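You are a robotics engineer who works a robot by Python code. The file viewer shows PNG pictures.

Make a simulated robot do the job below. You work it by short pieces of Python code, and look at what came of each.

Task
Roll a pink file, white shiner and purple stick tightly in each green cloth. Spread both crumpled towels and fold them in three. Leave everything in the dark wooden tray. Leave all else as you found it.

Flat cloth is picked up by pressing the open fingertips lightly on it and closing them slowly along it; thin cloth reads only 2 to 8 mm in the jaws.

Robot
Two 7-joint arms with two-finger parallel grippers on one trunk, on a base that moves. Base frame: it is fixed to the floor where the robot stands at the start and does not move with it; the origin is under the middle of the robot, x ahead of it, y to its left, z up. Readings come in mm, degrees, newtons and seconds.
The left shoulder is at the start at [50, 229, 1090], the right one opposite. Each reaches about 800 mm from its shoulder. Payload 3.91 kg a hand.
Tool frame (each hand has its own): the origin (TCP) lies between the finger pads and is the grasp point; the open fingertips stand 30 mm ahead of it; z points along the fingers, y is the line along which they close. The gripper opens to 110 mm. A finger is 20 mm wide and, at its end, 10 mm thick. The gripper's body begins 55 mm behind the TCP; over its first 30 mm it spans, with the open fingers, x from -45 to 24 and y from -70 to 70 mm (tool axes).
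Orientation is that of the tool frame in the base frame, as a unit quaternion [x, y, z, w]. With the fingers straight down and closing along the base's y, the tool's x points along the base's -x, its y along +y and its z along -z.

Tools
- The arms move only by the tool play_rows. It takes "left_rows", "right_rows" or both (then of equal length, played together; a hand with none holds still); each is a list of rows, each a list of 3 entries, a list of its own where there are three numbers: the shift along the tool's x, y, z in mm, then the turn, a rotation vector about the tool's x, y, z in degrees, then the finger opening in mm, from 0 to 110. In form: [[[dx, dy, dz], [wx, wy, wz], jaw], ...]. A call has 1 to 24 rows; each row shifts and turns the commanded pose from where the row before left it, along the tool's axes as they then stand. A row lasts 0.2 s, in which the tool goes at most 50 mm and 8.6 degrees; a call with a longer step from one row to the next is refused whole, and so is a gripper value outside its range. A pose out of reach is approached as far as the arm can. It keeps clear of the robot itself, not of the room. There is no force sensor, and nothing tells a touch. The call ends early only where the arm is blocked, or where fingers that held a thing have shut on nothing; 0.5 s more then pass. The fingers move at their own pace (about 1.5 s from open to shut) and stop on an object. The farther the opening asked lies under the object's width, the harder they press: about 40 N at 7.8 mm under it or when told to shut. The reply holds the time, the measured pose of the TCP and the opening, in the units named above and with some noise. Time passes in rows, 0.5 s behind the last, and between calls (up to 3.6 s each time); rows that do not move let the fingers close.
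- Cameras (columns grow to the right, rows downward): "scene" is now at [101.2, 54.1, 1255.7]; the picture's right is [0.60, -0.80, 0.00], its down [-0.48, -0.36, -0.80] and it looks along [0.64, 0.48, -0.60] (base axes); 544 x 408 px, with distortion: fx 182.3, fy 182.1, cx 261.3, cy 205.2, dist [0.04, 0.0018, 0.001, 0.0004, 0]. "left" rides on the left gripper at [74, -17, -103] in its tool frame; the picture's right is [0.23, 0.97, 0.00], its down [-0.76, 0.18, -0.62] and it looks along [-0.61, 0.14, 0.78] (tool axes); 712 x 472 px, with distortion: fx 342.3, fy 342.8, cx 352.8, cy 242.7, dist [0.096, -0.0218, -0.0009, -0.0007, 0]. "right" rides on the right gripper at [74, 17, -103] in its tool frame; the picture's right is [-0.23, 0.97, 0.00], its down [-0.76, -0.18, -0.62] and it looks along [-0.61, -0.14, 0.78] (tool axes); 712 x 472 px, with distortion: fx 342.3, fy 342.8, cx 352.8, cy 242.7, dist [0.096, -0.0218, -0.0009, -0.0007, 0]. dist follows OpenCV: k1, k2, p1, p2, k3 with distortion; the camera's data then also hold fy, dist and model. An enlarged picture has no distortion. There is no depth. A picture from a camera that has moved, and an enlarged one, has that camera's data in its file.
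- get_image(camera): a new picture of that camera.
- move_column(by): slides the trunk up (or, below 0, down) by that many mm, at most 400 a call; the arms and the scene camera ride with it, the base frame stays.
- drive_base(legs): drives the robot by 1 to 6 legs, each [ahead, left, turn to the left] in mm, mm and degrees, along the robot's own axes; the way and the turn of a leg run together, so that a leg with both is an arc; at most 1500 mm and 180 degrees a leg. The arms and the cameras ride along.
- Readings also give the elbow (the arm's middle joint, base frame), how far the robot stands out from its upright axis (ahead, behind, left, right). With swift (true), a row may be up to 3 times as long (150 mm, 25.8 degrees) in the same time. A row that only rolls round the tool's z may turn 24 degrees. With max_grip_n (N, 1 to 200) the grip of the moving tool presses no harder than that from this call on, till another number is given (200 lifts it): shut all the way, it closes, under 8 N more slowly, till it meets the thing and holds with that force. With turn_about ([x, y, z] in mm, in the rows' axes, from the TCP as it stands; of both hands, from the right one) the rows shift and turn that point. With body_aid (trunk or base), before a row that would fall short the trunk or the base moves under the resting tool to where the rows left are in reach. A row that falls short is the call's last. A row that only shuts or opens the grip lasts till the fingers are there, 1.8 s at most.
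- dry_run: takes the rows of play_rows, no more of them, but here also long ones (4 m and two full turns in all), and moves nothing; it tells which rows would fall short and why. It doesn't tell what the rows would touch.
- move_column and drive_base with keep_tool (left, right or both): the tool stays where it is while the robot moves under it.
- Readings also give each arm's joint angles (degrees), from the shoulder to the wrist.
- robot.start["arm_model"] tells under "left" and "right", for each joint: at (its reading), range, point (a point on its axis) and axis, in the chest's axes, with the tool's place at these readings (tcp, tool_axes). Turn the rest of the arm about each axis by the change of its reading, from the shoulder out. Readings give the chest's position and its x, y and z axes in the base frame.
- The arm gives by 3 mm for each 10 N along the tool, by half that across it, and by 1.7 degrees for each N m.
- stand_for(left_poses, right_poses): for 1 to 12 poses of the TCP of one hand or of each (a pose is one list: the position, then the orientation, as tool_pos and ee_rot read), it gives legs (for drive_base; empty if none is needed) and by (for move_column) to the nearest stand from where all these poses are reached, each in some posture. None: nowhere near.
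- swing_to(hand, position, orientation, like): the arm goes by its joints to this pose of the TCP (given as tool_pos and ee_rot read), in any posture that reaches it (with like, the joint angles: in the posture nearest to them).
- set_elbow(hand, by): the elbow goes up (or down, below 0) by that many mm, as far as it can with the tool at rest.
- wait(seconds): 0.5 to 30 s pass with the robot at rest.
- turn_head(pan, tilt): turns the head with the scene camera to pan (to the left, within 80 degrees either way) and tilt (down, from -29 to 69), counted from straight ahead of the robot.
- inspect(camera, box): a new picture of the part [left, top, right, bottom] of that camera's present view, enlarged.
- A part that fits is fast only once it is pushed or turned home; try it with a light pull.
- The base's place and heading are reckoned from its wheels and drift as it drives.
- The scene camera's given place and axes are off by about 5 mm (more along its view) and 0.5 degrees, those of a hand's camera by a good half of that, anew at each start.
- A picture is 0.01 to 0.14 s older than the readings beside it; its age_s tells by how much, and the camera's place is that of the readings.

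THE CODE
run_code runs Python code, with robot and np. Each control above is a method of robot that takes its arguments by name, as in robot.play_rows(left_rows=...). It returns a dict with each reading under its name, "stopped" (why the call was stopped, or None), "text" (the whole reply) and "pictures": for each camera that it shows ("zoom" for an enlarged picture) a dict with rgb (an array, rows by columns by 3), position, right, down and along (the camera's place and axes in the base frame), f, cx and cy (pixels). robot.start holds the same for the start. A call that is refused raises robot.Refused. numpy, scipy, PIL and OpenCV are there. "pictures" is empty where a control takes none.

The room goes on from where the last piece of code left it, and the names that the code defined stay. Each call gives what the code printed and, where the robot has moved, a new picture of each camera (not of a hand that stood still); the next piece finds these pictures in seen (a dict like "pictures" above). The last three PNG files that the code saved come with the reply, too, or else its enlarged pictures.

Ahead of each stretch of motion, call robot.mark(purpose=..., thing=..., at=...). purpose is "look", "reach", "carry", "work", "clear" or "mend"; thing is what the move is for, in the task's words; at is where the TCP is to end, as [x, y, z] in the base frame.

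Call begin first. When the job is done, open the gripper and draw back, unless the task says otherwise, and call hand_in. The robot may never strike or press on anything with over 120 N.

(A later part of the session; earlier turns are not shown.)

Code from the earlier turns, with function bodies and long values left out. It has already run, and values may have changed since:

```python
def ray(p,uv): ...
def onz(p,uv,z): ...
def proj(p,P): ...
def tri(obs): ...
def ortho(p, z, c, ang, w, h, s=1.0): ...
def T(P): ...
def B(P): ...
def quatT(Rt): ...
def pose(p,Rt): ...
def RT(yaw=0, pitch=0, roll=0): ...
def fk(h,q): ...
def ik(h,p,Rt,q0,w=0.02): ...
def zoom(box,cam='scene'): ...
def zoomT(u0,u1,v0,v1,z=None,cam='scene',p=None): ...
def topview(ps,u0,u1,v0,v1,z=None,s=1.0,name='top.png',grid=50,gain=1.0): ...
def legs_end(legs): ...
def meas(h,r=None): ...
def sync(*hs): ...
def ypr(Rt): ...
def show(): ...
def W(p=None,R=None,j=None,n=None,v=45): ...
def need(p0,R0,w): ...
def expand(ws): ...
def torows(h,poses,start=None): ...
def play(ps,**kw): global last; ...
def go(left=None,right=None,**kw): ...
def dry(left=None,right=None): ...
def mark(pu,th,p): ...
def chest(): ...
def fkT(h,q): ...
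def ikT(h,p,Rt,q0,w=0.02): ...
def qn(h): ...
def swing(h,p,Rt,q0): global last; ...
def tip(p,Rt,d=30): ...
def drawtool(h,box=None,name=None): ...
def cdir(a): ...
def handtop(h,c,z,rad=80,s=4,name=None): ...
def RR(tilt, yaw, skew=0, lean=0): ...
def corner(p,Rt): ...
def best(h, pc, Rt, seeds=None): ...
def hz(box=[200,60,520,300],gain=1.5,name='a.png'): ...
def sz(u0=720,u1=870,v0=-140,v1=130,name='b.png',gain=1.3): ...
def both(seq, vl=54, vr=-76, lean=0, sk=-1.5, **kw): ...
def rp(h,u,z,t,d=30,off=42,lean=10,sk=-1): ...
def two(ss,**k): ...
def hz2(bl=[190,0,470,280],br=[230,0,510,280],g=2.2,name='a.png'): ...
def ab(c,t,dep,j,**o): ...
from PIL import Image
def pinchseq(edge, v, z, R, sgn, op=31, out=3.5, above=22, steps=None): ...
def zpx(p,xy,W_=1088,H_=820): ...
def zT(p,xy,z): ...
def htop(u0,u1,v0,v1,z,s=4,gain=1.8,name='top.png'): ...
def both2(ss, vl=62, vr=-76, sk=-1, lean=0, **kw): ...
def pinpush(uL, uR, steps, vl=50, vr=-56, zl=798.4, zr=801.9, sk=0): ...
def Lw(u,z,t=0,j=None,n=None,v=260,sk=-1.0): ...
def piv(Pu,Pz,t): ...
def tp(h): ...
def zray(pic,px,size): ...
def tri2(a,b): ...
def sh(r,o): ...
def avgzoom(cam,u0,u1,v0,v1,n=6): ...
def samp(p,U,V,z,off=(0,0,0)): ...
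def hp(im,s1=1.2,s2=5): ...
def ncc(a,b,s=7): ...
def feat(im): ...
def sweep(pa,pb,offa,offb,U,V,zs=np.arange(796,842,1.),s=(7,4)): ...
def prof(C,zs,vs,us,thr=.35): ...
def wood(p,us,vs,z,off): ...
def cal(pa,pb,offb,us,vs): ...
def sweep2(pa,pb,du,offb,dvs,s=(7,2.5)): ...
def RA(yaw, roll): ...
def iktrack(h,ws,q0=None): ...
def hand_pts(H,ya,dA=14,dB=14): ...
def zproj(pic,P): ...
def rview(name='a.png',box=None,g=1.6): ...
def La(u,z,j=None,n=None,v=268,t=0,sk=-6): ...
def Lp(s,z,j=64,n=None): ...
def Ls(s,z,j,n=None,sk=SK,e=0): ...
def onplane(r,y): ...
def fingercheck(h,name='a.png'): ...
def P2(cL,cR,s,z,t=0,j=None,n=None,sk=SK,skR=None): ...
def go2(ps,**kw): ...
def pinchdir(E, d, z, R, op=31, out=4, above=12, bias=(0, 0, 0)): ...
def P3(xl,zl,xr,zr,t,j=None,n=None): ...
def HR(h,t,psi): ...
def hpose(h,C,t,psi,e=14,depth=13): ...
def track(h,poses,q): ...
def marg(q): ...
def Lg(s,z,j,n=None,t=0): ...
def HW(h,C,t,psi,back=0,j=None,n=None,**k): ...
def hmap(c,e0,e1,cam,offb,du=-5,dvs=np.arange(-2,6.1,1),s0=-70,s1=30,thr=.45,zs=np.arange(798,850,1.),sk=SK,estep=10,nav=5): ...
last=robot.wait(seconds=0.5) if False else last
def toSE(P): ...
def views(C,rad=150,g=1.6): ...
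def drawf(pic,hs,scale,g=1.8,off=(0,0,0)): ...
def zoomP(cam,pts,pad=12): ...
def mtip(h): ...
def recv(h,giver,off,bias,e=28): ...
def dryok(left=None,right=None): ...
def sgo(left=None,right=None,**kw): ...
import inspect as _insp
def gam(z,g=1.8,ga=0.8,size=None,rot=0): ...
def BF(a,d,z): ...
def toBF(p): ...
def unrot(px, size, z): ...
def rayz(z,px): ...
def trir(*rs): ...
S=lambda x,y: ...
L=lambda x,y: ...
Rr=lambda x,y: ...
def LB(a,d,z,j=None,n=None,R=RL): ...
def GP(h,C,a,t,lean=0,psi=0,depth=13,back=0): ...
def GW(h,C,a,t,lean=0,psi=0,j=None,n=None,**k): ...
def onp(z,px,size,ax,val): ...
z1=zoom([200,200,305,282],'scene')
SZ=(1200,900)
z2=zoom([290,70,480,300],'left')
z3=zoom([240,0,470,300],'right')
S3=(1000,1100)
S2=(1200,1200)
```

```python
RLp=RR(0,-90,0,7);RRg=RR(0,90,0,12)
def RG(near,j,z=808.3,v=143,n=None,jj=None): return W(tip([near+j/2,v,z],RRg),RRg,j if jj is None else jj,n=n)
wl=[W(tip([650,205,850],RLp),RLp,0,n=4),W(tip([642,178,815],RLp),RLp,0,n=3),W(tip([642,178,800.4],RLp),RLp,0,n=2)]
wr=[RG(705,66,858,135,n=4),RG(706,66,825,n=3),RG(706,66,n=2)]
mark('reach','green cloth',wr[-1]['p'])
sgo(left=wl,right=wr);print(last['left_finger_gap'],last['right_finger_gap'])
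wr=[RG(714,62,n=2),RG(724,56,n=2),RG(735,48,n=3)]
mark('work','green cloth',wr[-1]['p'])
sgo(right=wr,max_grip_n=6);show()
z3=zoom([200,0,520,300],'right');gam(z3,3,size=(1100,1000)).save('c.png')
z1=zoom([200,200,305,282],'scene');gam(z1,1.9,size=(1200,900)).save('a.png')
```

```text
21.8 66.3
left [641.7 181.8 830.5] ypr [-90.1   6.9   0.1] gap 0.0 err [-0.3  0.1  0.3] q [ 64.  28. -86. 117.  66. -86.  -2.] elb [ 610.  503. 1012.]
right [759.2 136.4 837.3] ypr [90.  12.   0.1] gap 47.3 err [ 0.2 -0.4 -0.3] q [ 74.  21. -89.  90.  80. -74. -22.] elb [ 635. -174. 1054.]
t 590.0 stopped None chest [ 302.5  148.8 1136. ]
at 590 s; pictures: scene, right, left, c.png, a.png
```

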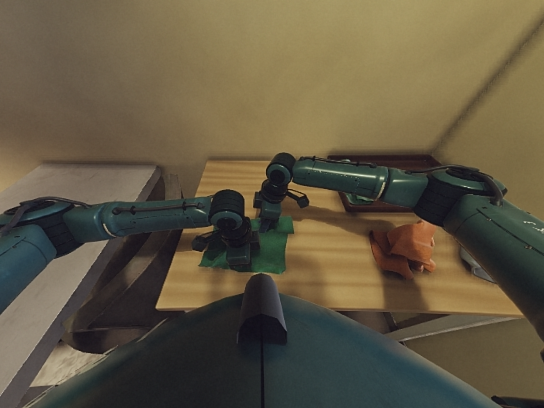

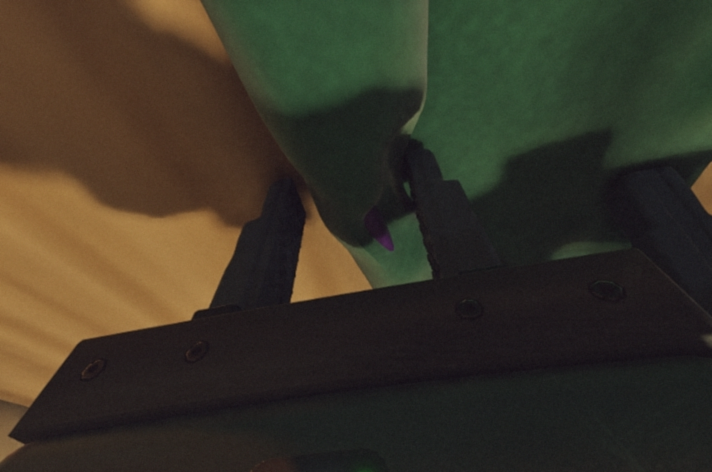

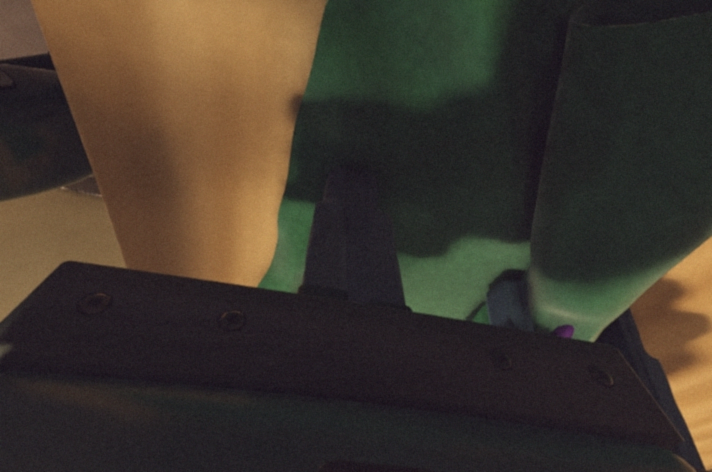

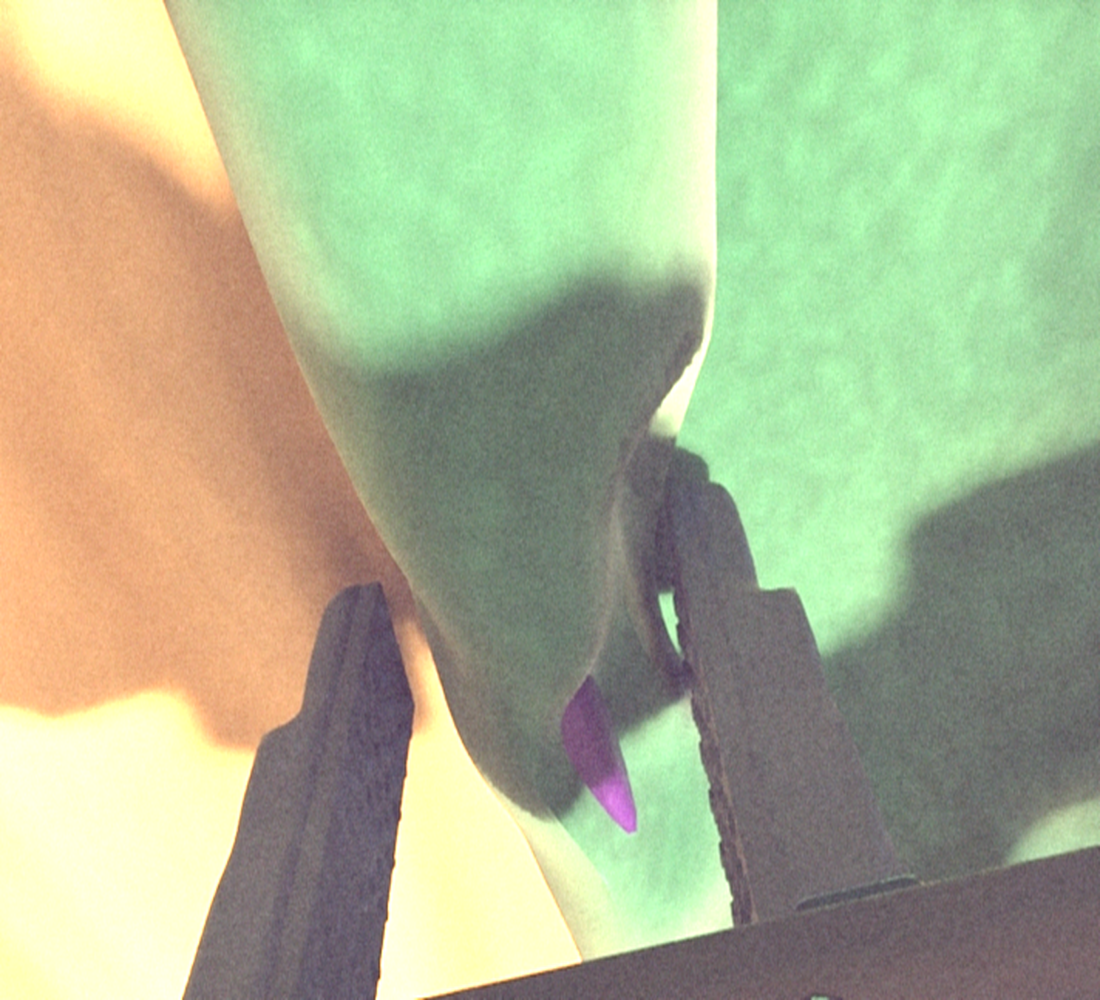

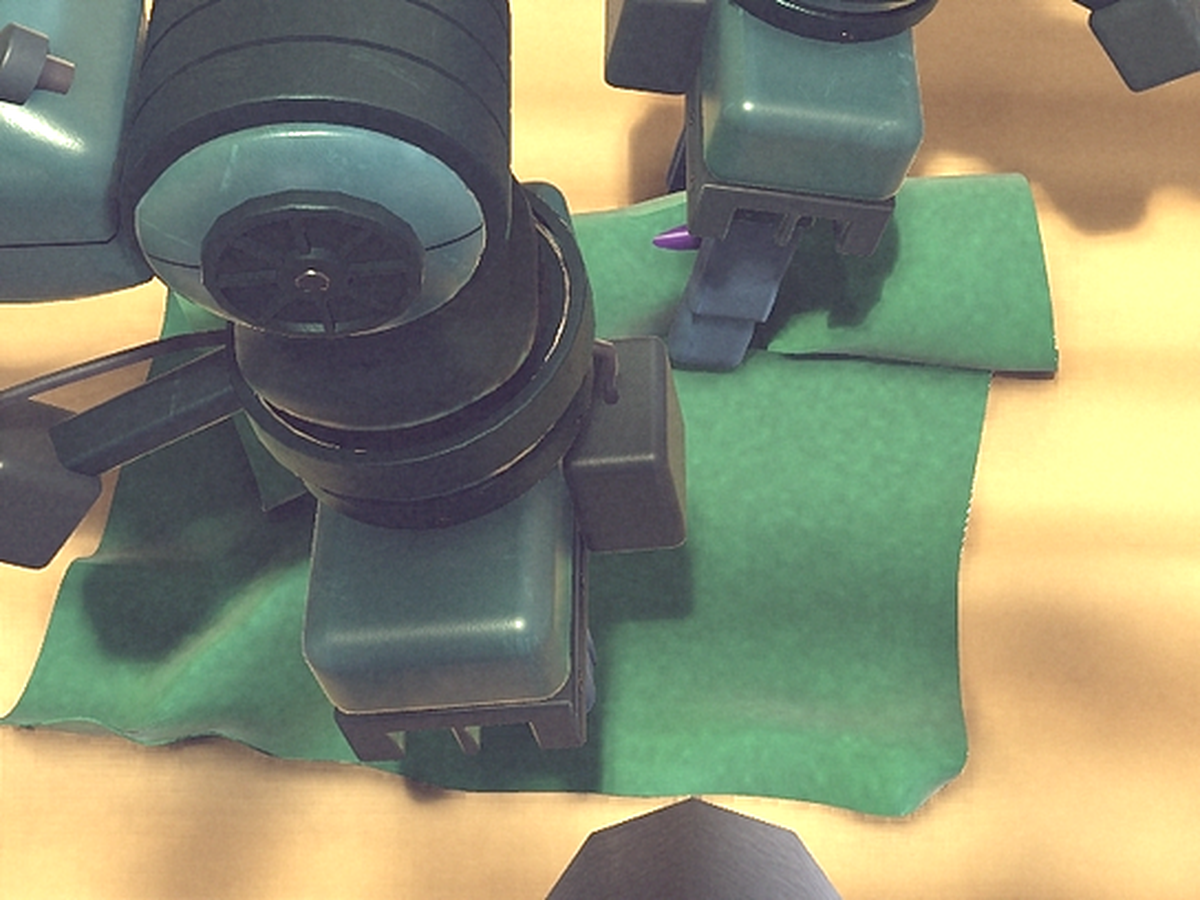

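```python
S3=(1100,1000)
f=lambda P:[tuple(int(x) for x in np.round(p[:2])) for p in P]
for nm,pxs,zz in(('far',[(200,90),(260,260),(340,460),(410,590),(450,710),(500,790),(560,900)],812),('near',[(716,100),(712,330),(675,435),(655,580)],810),('stick',[(590,678),(633,830)],838)):
    print(nm,f([onp(z3,p,S3,2,zz) for p in pxs]))
z3=zoom([340,100,460,260],'right');gam(z3,6,size=(1100,1000)).save('c.png')
z2=zoom([470,0,712,380],'left');gam(z2,5,size=(900,1200)).save('b.png')
```

```text
far [(782, 73), (782, 88), (781, 110), (777, 130), (776, 151), (772, 169), (766, 200)]
near [(724, 89), (726, 110), (732, 121), (738, 140)]
stick [(749, 126), (746, 152)]
at 590 s; pictures: c.png, b.png
```

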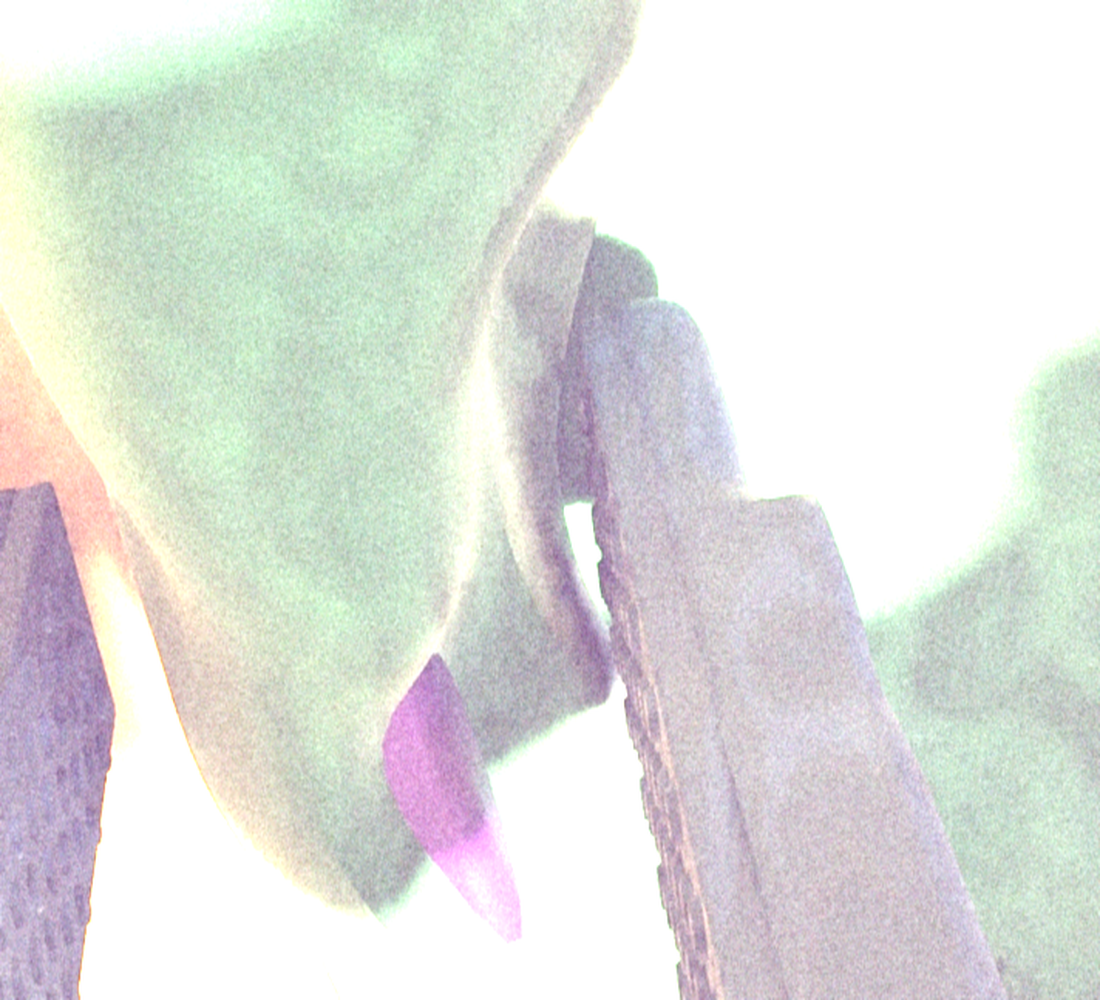

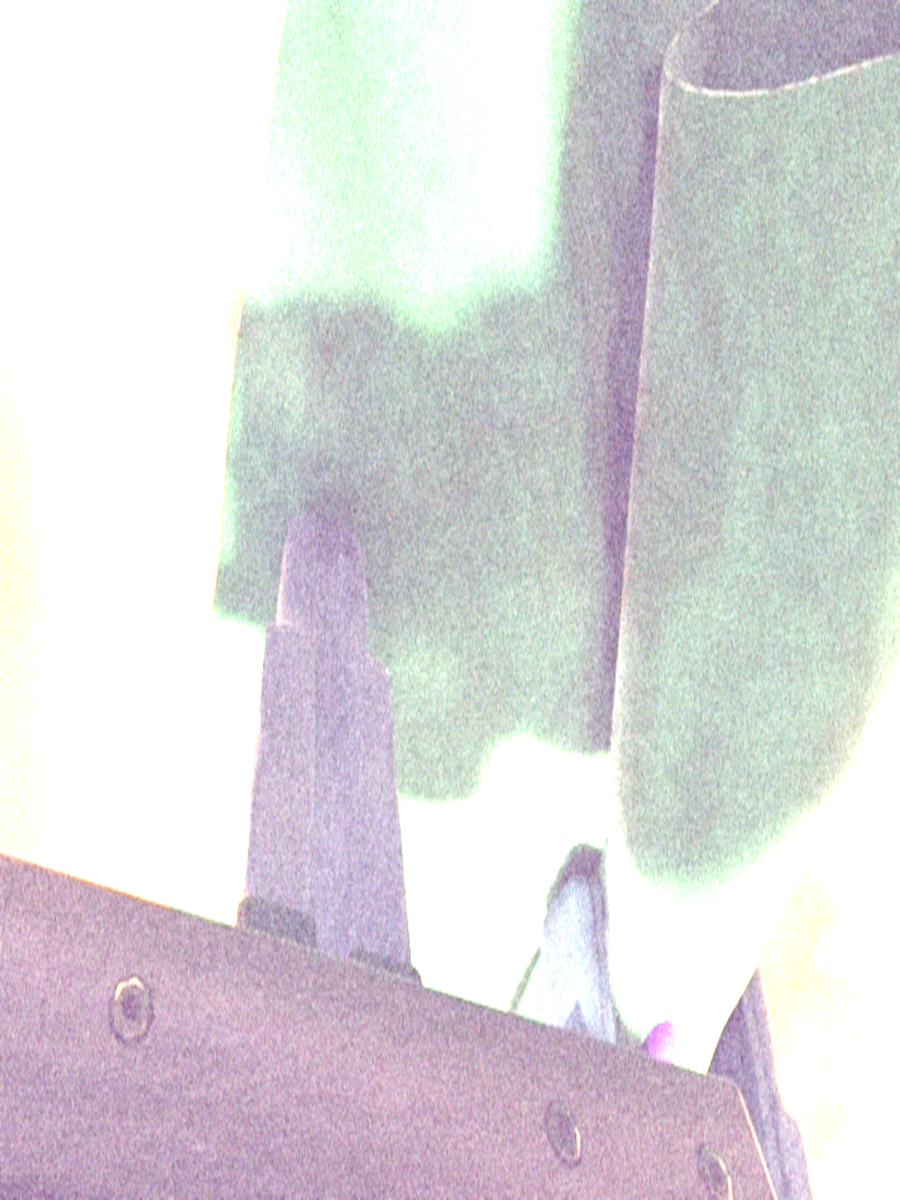

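```python
sgo(right=[RG(746,44,n=3)]);show()
z3=zoom([200,0,520,300],'right');gam(z3,3,size=(1100,1000)).save('c.png')
z1=zoom([200,200,305,282],'scene');gam(z1,1.9,size=(1200,900)).save('a.png')
```

```text
left [641.7 181.8 830.5] ypr [-90.1   6.9   0.1] gap 0.0 err [-0.3  0.1  0.3] q [ 64.  28. -86. 117.  66. -86.  -2.] elb [ 611.  504. 1012.]
right [767.6 136.7 837.7] ypr [90.  12.   0.1] gap 43.4 err [-0.4 -0.   0.1] q [ 74.  20. -89.  87.  80. -74. -24.] elb [ 636. -172. 1054.]
t 591.1 stopped None chest [ 302.3  148.8 1136. ]
at 591 s; pictures: scene, right, c.png, a.png
```

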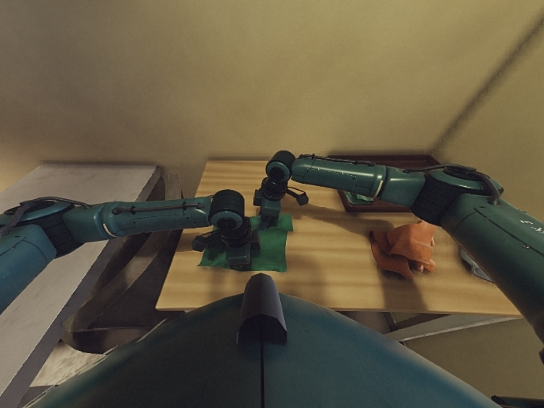

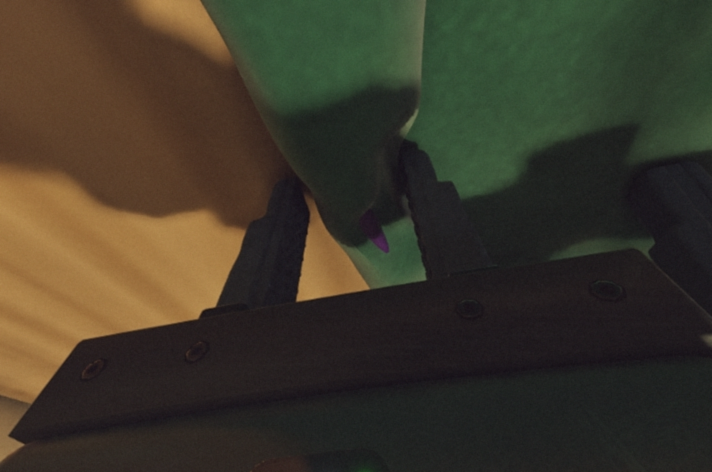

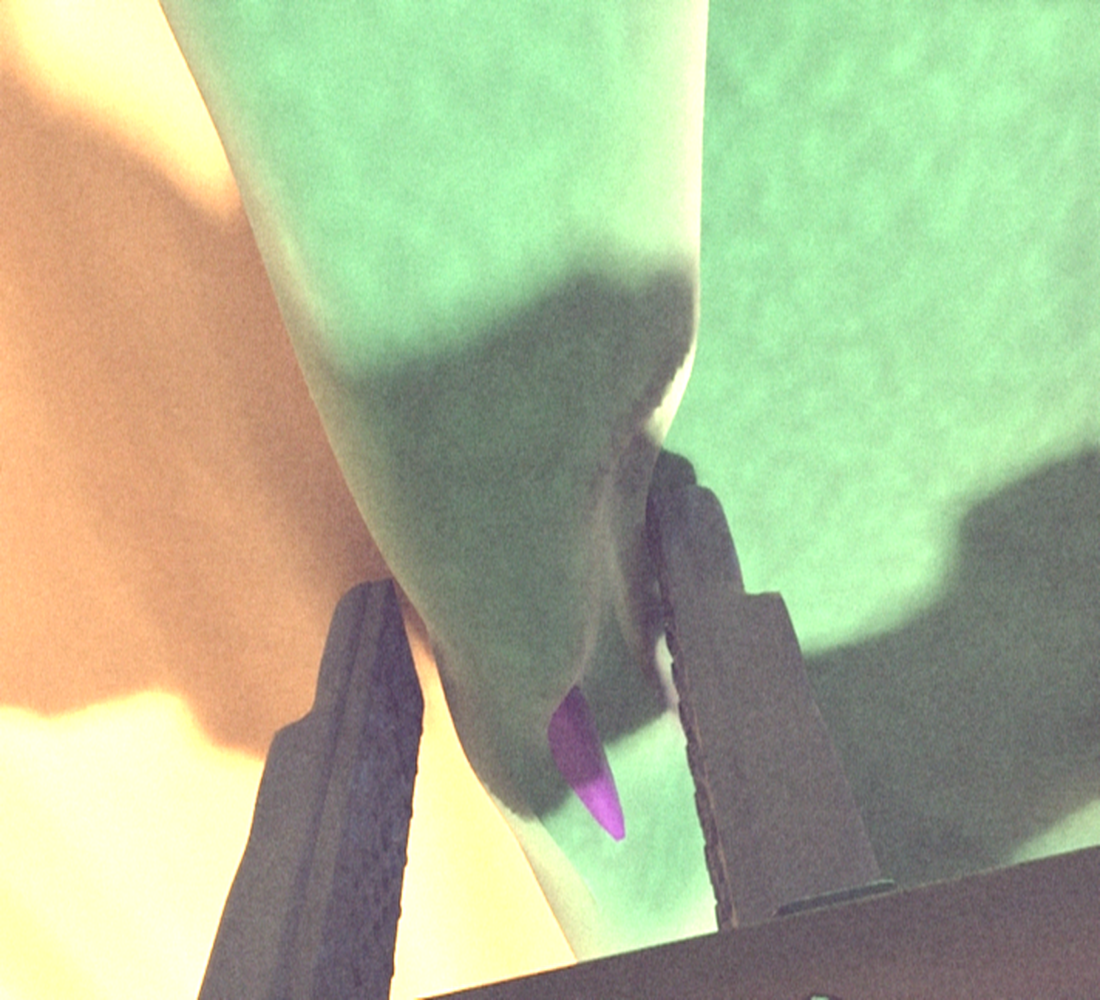

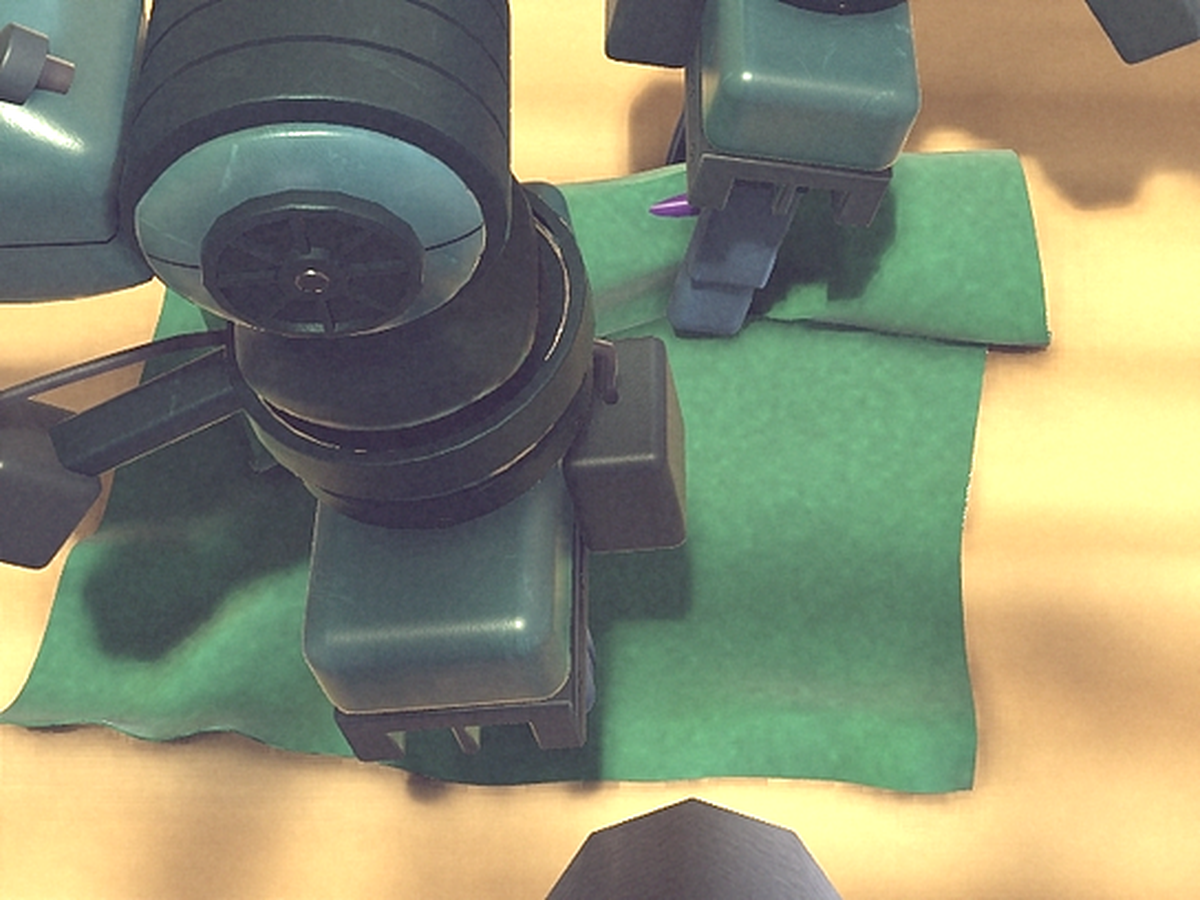

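```python
sgo(left=[W(tip([642,178,798.2],RLp),RLp,0,n=2),W()],right=[W(),RG(758,41,n=4)]);show()
z3=zoom([200,0,520,300],'right');gam(z3,3,size=(1100,1000)).save('c.png')
z1=zoom([200,200,305,282],'scene');gam(z1,1.9,size=(1200,900)).save('a.png')
```

```text
left [641.8 181.7 830.2] ypr [-90.1   6.8   0.1] gap 0.0 err [-0.2  0.   2.2] q [ 64.  28. -86. 117.  66. -86.  -3.] elb [ 610.  503. 1012.]
right [778.  136.5 837.6] ypr [90.2 12.   0.1] gap 39.5 err [-0.5 -0.3 -0. ] q [ 74.  19. -88.  85.  81. -74. -26.] elb [ 637. -166. 1055.]
t 593.0 stopped None chest [ 302.   148.8 1136. ]
at 594 s; pictures: scene, right, c.png, a.png
```

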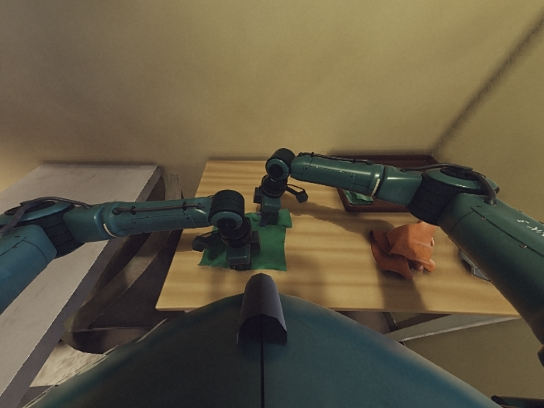

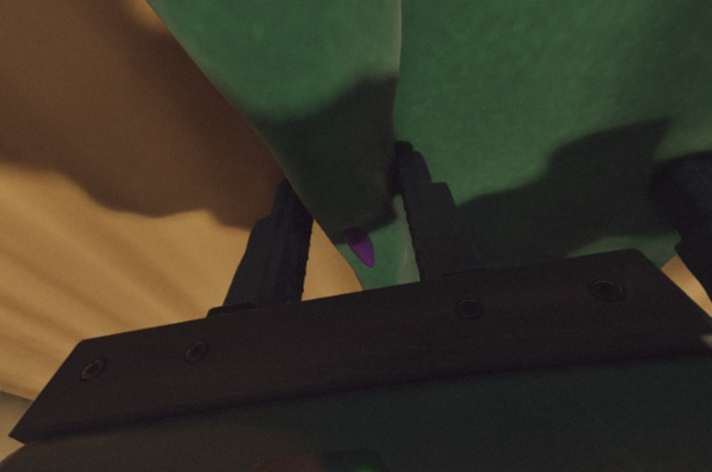

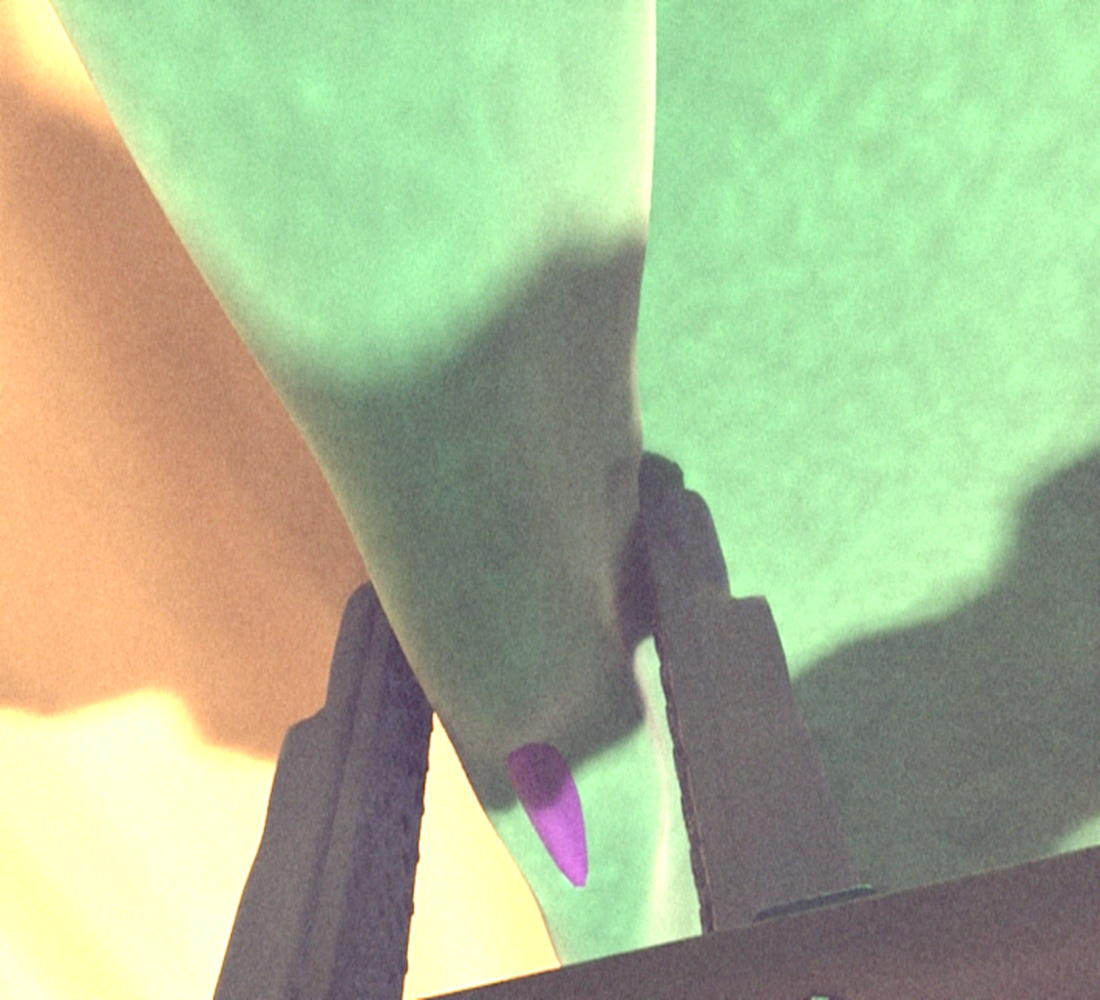

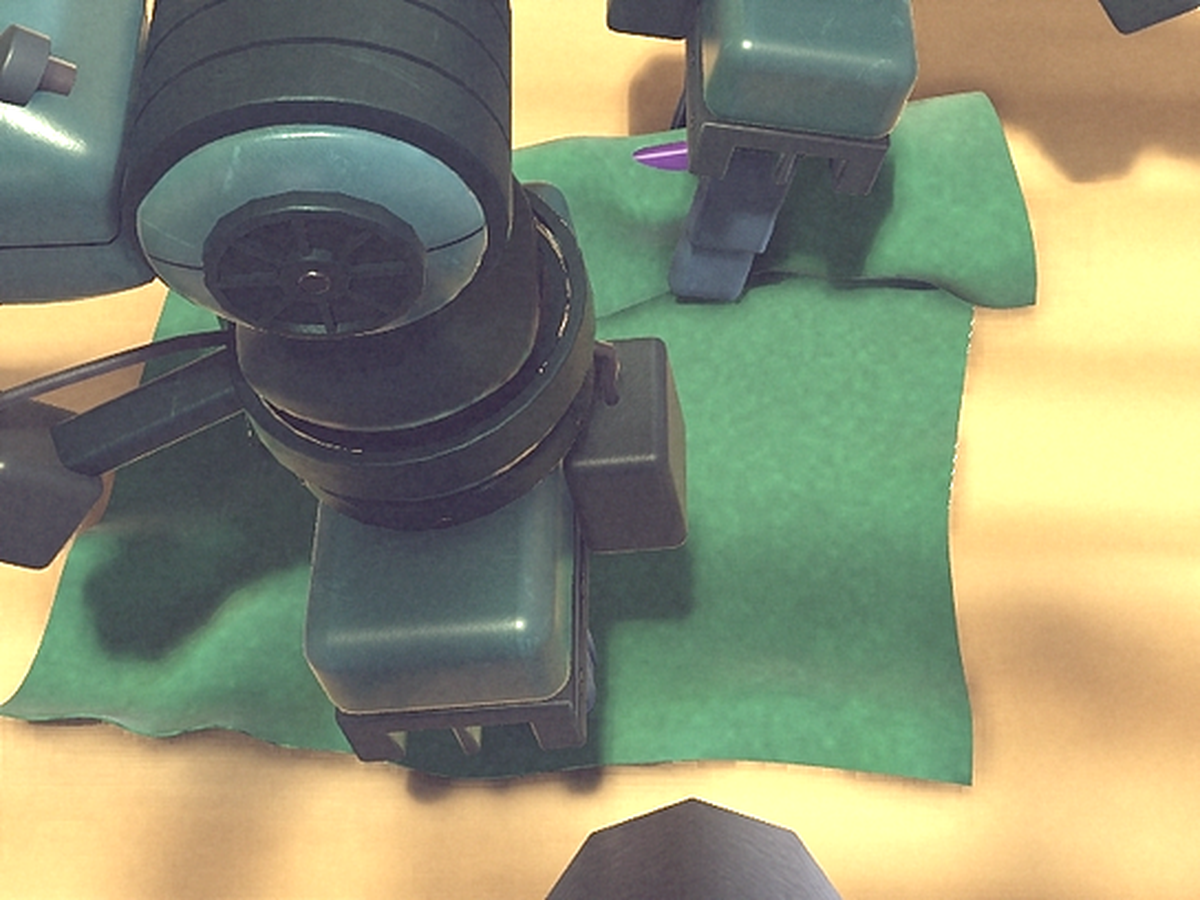

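```python
mark('reach','green cloth',RG(757,28)['p'])
sgo(right=[RG(757,34,n=2),RG(757,28,n=2),RG(757,28,jj=18,n=3)],left=[W(),W(),W(tip([642,190,830],RLp),RLp,0)]);show()
z3=zoom([200,0,520,300],'right');gam(z3,3,size=(1100,1000)).save('c.png')
z1=zoom([200,200,305,282],'scene');gam(z1,1.9,size=(1200,900)).save('a.png')
```

```text
left [641.5 194.3 859.6] ypr [-90.    6.9   0.1] gap 0.0 err [-0.5  0.6 -0.2] q [ 66.  31. -83. 120.  70. -89.  -2.] elb [ 610.  515. 1026.]
right [771.4 136.3 837.9] ypr [90.2 12.1  0.2] gap 23.9 err [ 0.4 -0.5  0.3] q [ 74.  20. -88.  86.  80. -74. -24.] elb [ 636. -169. 1054.]
t 595.8 stopped None chest [ 302.3  148.8 1135.9]
at 596 s; pictures: scene, right, left, c.png, a.png
```

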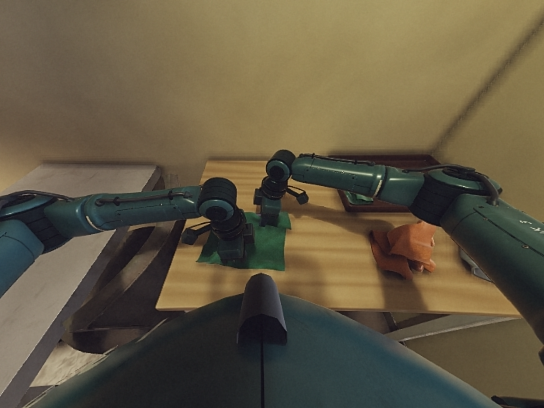

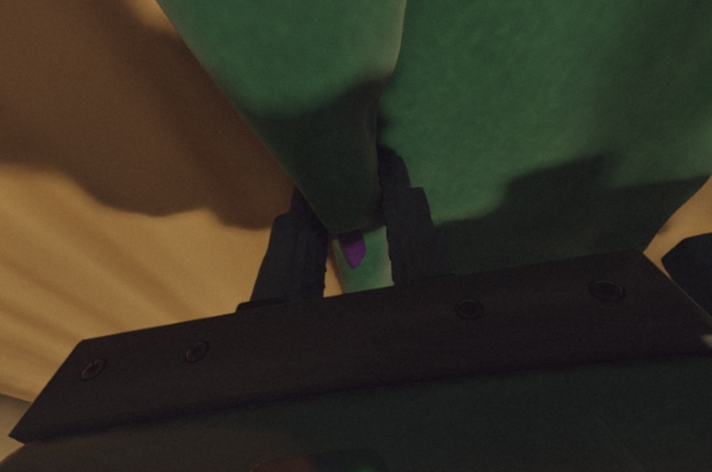

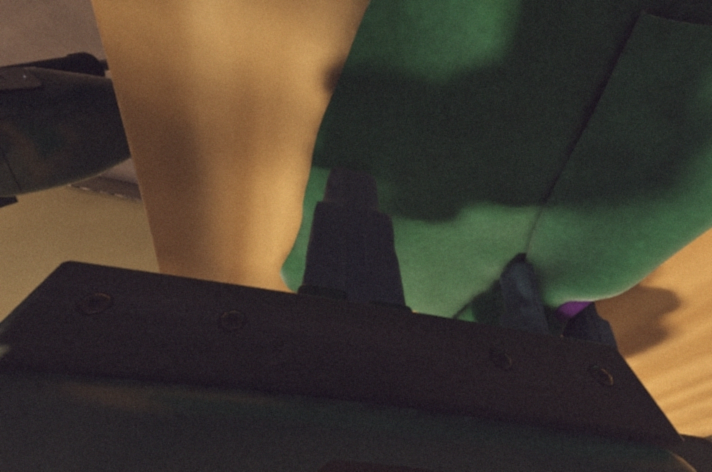

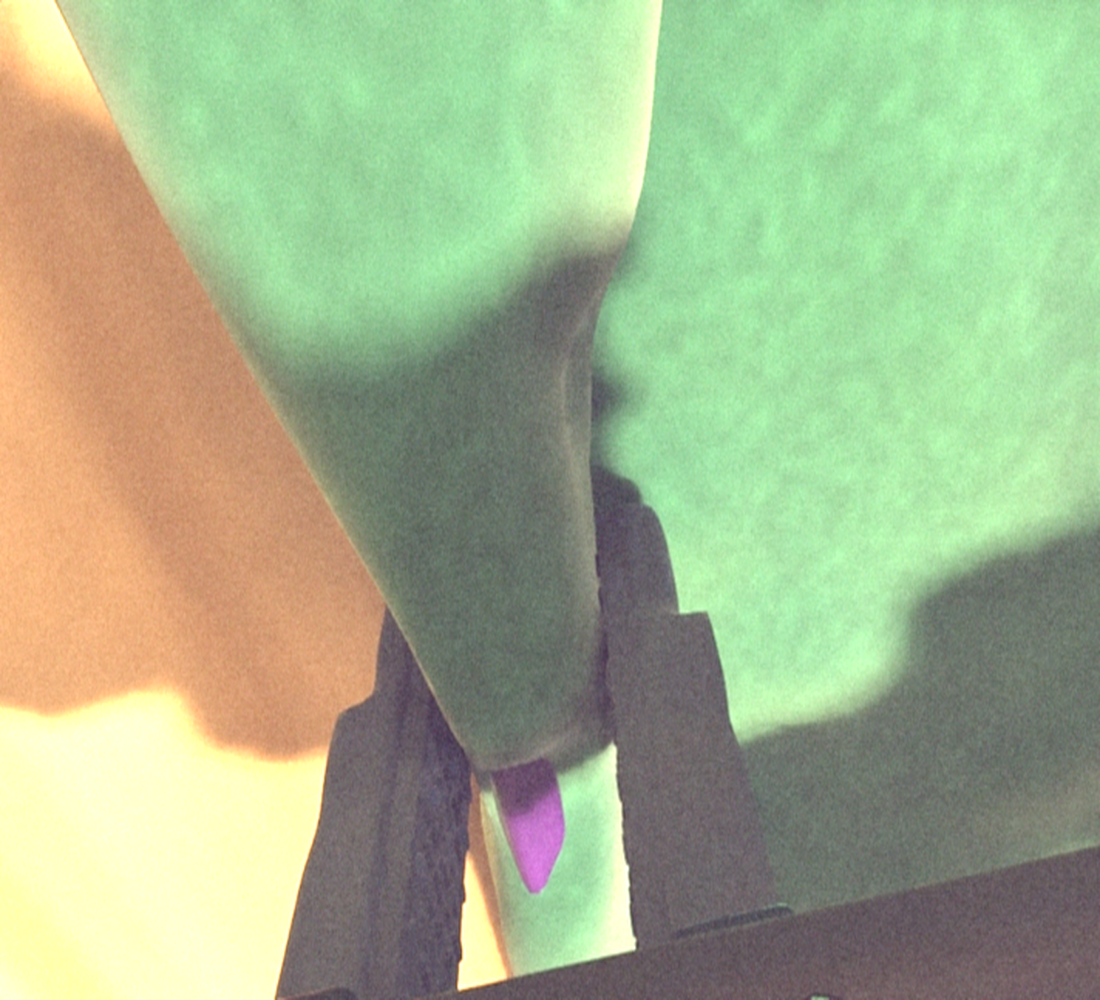

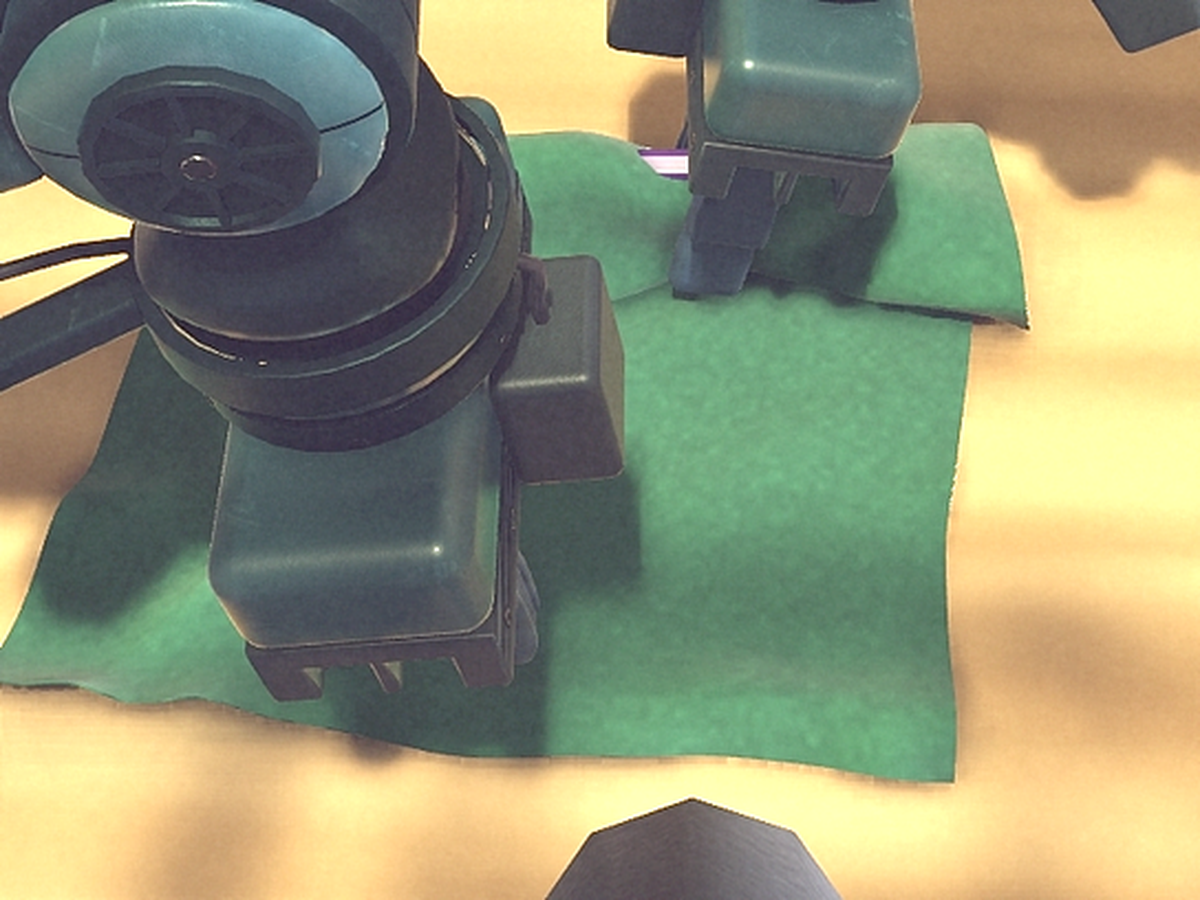

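```python
Ca=np.array([730,168,856.])
wr=[GW('right',[768,143,838],0,5,12,n=2),GW('right',[752,155,852],0,25,12,n=3),GW('right',Ca,0,46,12,n=3)]
OFL=np.array([5,0,-3.3])
wl=[W(tip([655,240,870],RR(-5,-90,0,15)),RR(-5,-90,0,15),30),W(tip([720,275,915],RR(-25,-90,0,22)),RR(-25,-90,0,22),58),GW('left',Ca+OFL,44,-44,22,j=58,back=62)]
iktrack('right',wr);iktrack('left',wl)
mark('work','green cloth',wr[-1]['p'])
sgo(left=wl,right=wr);show()
z1=zoom([190,190,305,282],'scene');gam(z1,1.9,size=(1200,900)).save('a.png')
p=robot.get_image(camera='left')['pictures']['left'];gam(p,2.5,size=(1424,944),rot=2).save('b.png')
```

```text
right [767. 139. 855.] [ 76.  21. -89.  93.  76. -74. -19.] (np.float64(0.0011800143416200479),)
right [745. 151. 867.] [ 75.  23. -93. 110.  49. -73.  -1.] (np.float64(0.0031209327531780376),)
right [718. 164. 868.] [  72.   20. -102.  120.   18.  -83.   13.] (np.float64(0.0029630349138095985),)
left [658. 248. 899.] [ 66.  45. -74. 122.  84. -85. -15.] (np.float64(0.0025468528659409067),)
left [732. 286. 940.] [ 69.  41. -67.  92. 108. -97. -33.] (np.float64(0.003276919574511127),)
left [786. 242. 905.] [  71.   18.  -71.   52.  112. -110.  -42.] (np.float64(0.006958322582188829),)
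left [785.9 242.3 905.1] ypr [-74.5  15.5 -45.9] gap 58.0 err [ 0.   0.7 -0.3] q [  72.   18.  -72.   52.  113. -109.  -42.] elb [ 643.  454. 1049.]
right [717.6 164.6 867.2] ypr [ 98.7   8.2 -46.8] gap 23.9 err [-0.5  0.1 -0.4] q [  73.   19. -103.  120.   19.  -82.   15.] elb [ 633. -168. 1045.]
t 598.9 stopped None chest [ 302.5  148.8 1136.4]
at 599 s; pictures: scene, right, left, a.png, b.png
```

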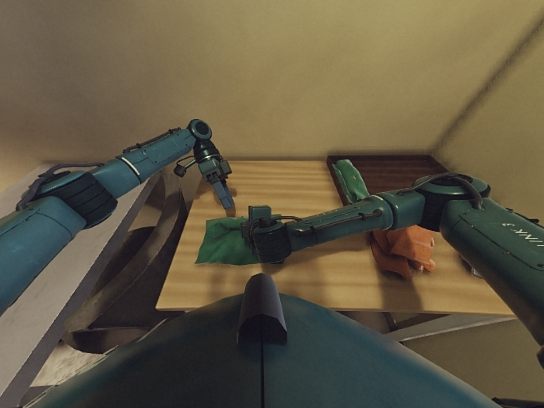

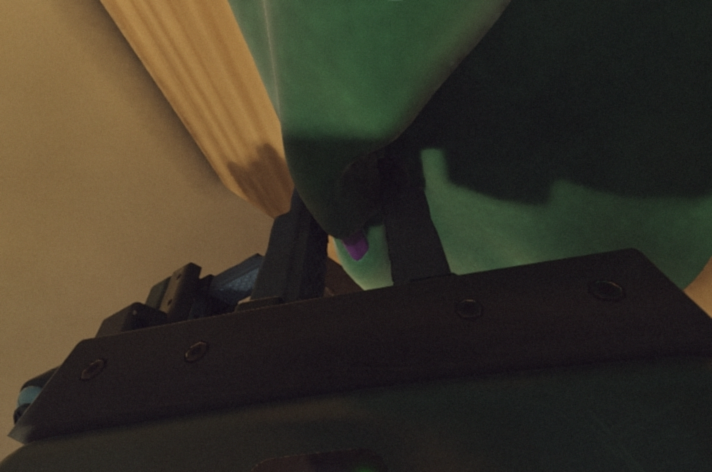

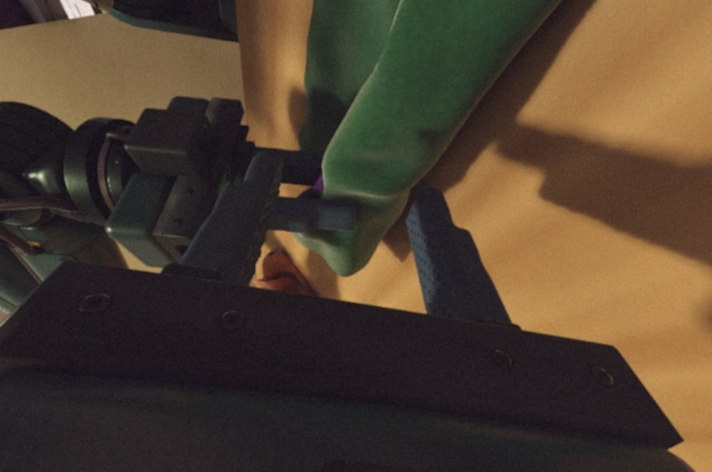

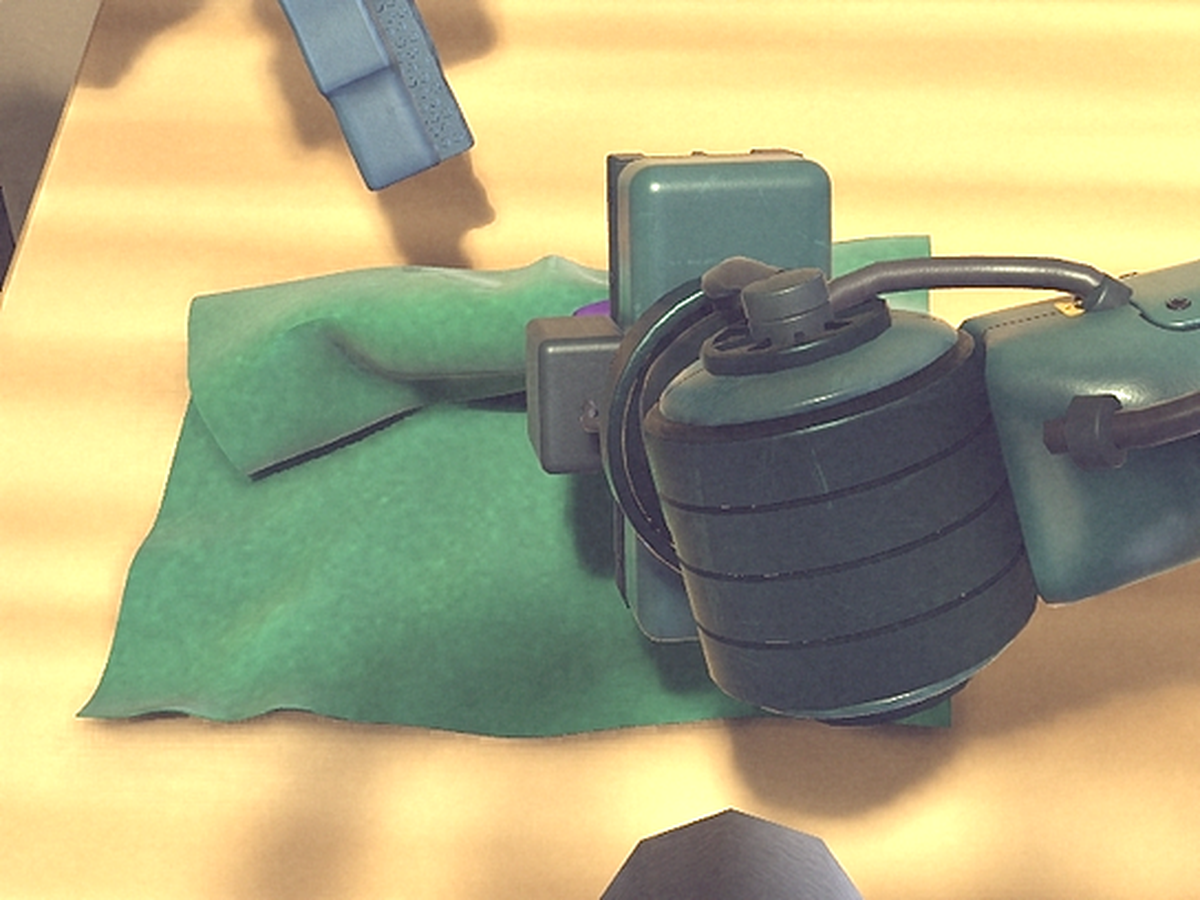

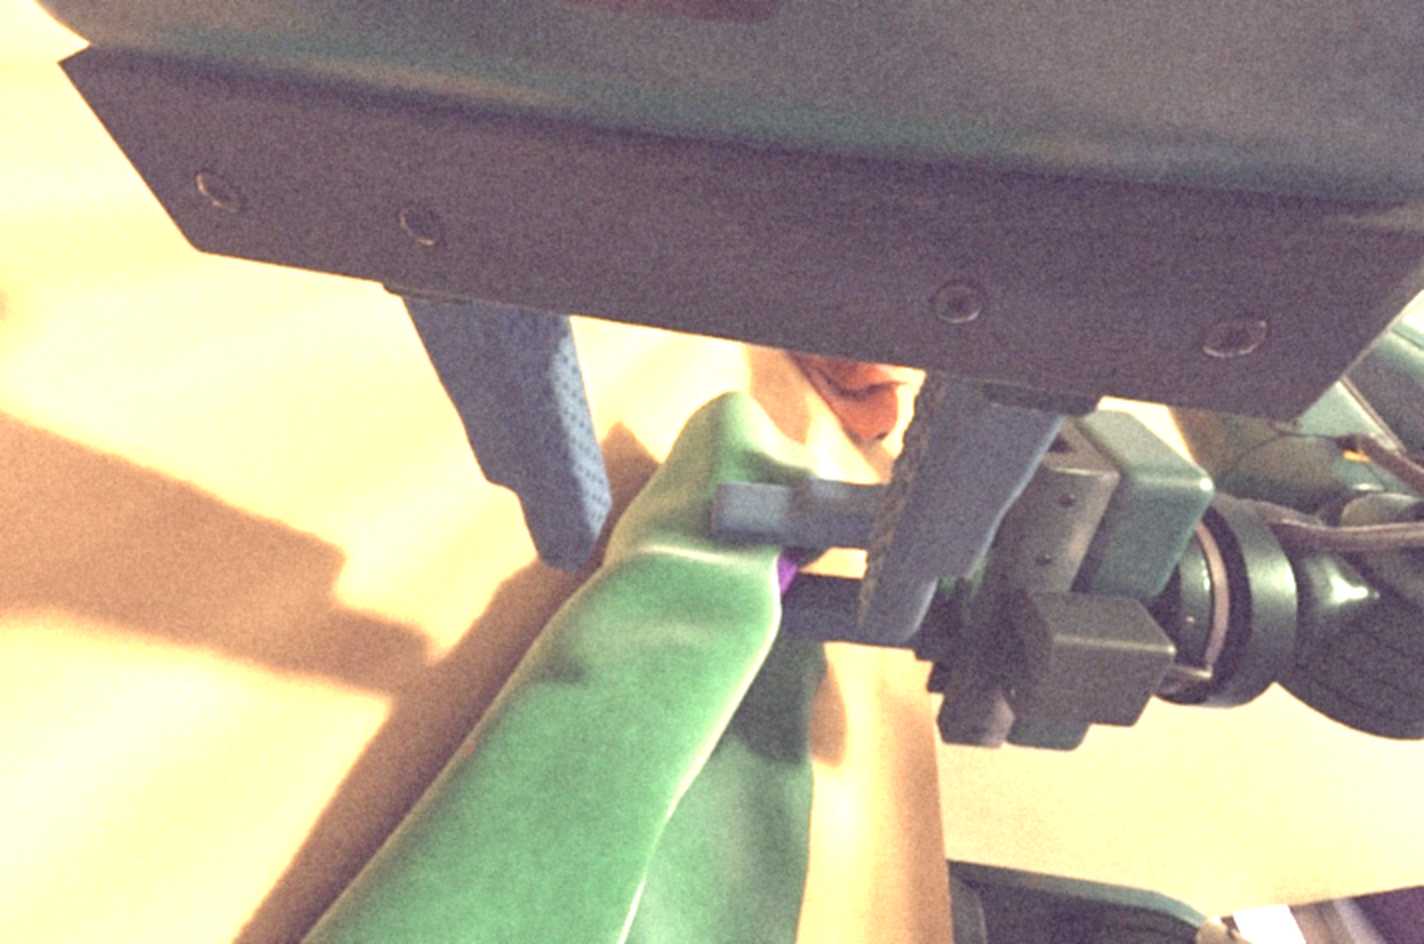

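```python
z2=zoom([250,120,450,290],'left')
im=drawf(z2,['right'],1.8,g=2.5,off=OFL);im2=drawf(z2,['left'],1.8,g=2.5)
a=np.maximum(np.array(im),np.array(im2));Image.fromarray(np.rot90(a,2)).save('a.png')
z1=zoom([215,185,275,240],'scene');drawf(z1,['left'],2,g=1.9,off=(-5,2,0)).save('b.png')
z3=zoom([200,0,520,300],'right');gam(z3,5,size=(1100,1000)).save('c.png')
```

```text
at 599 s; pictures: a.png, b.png, c.png
```

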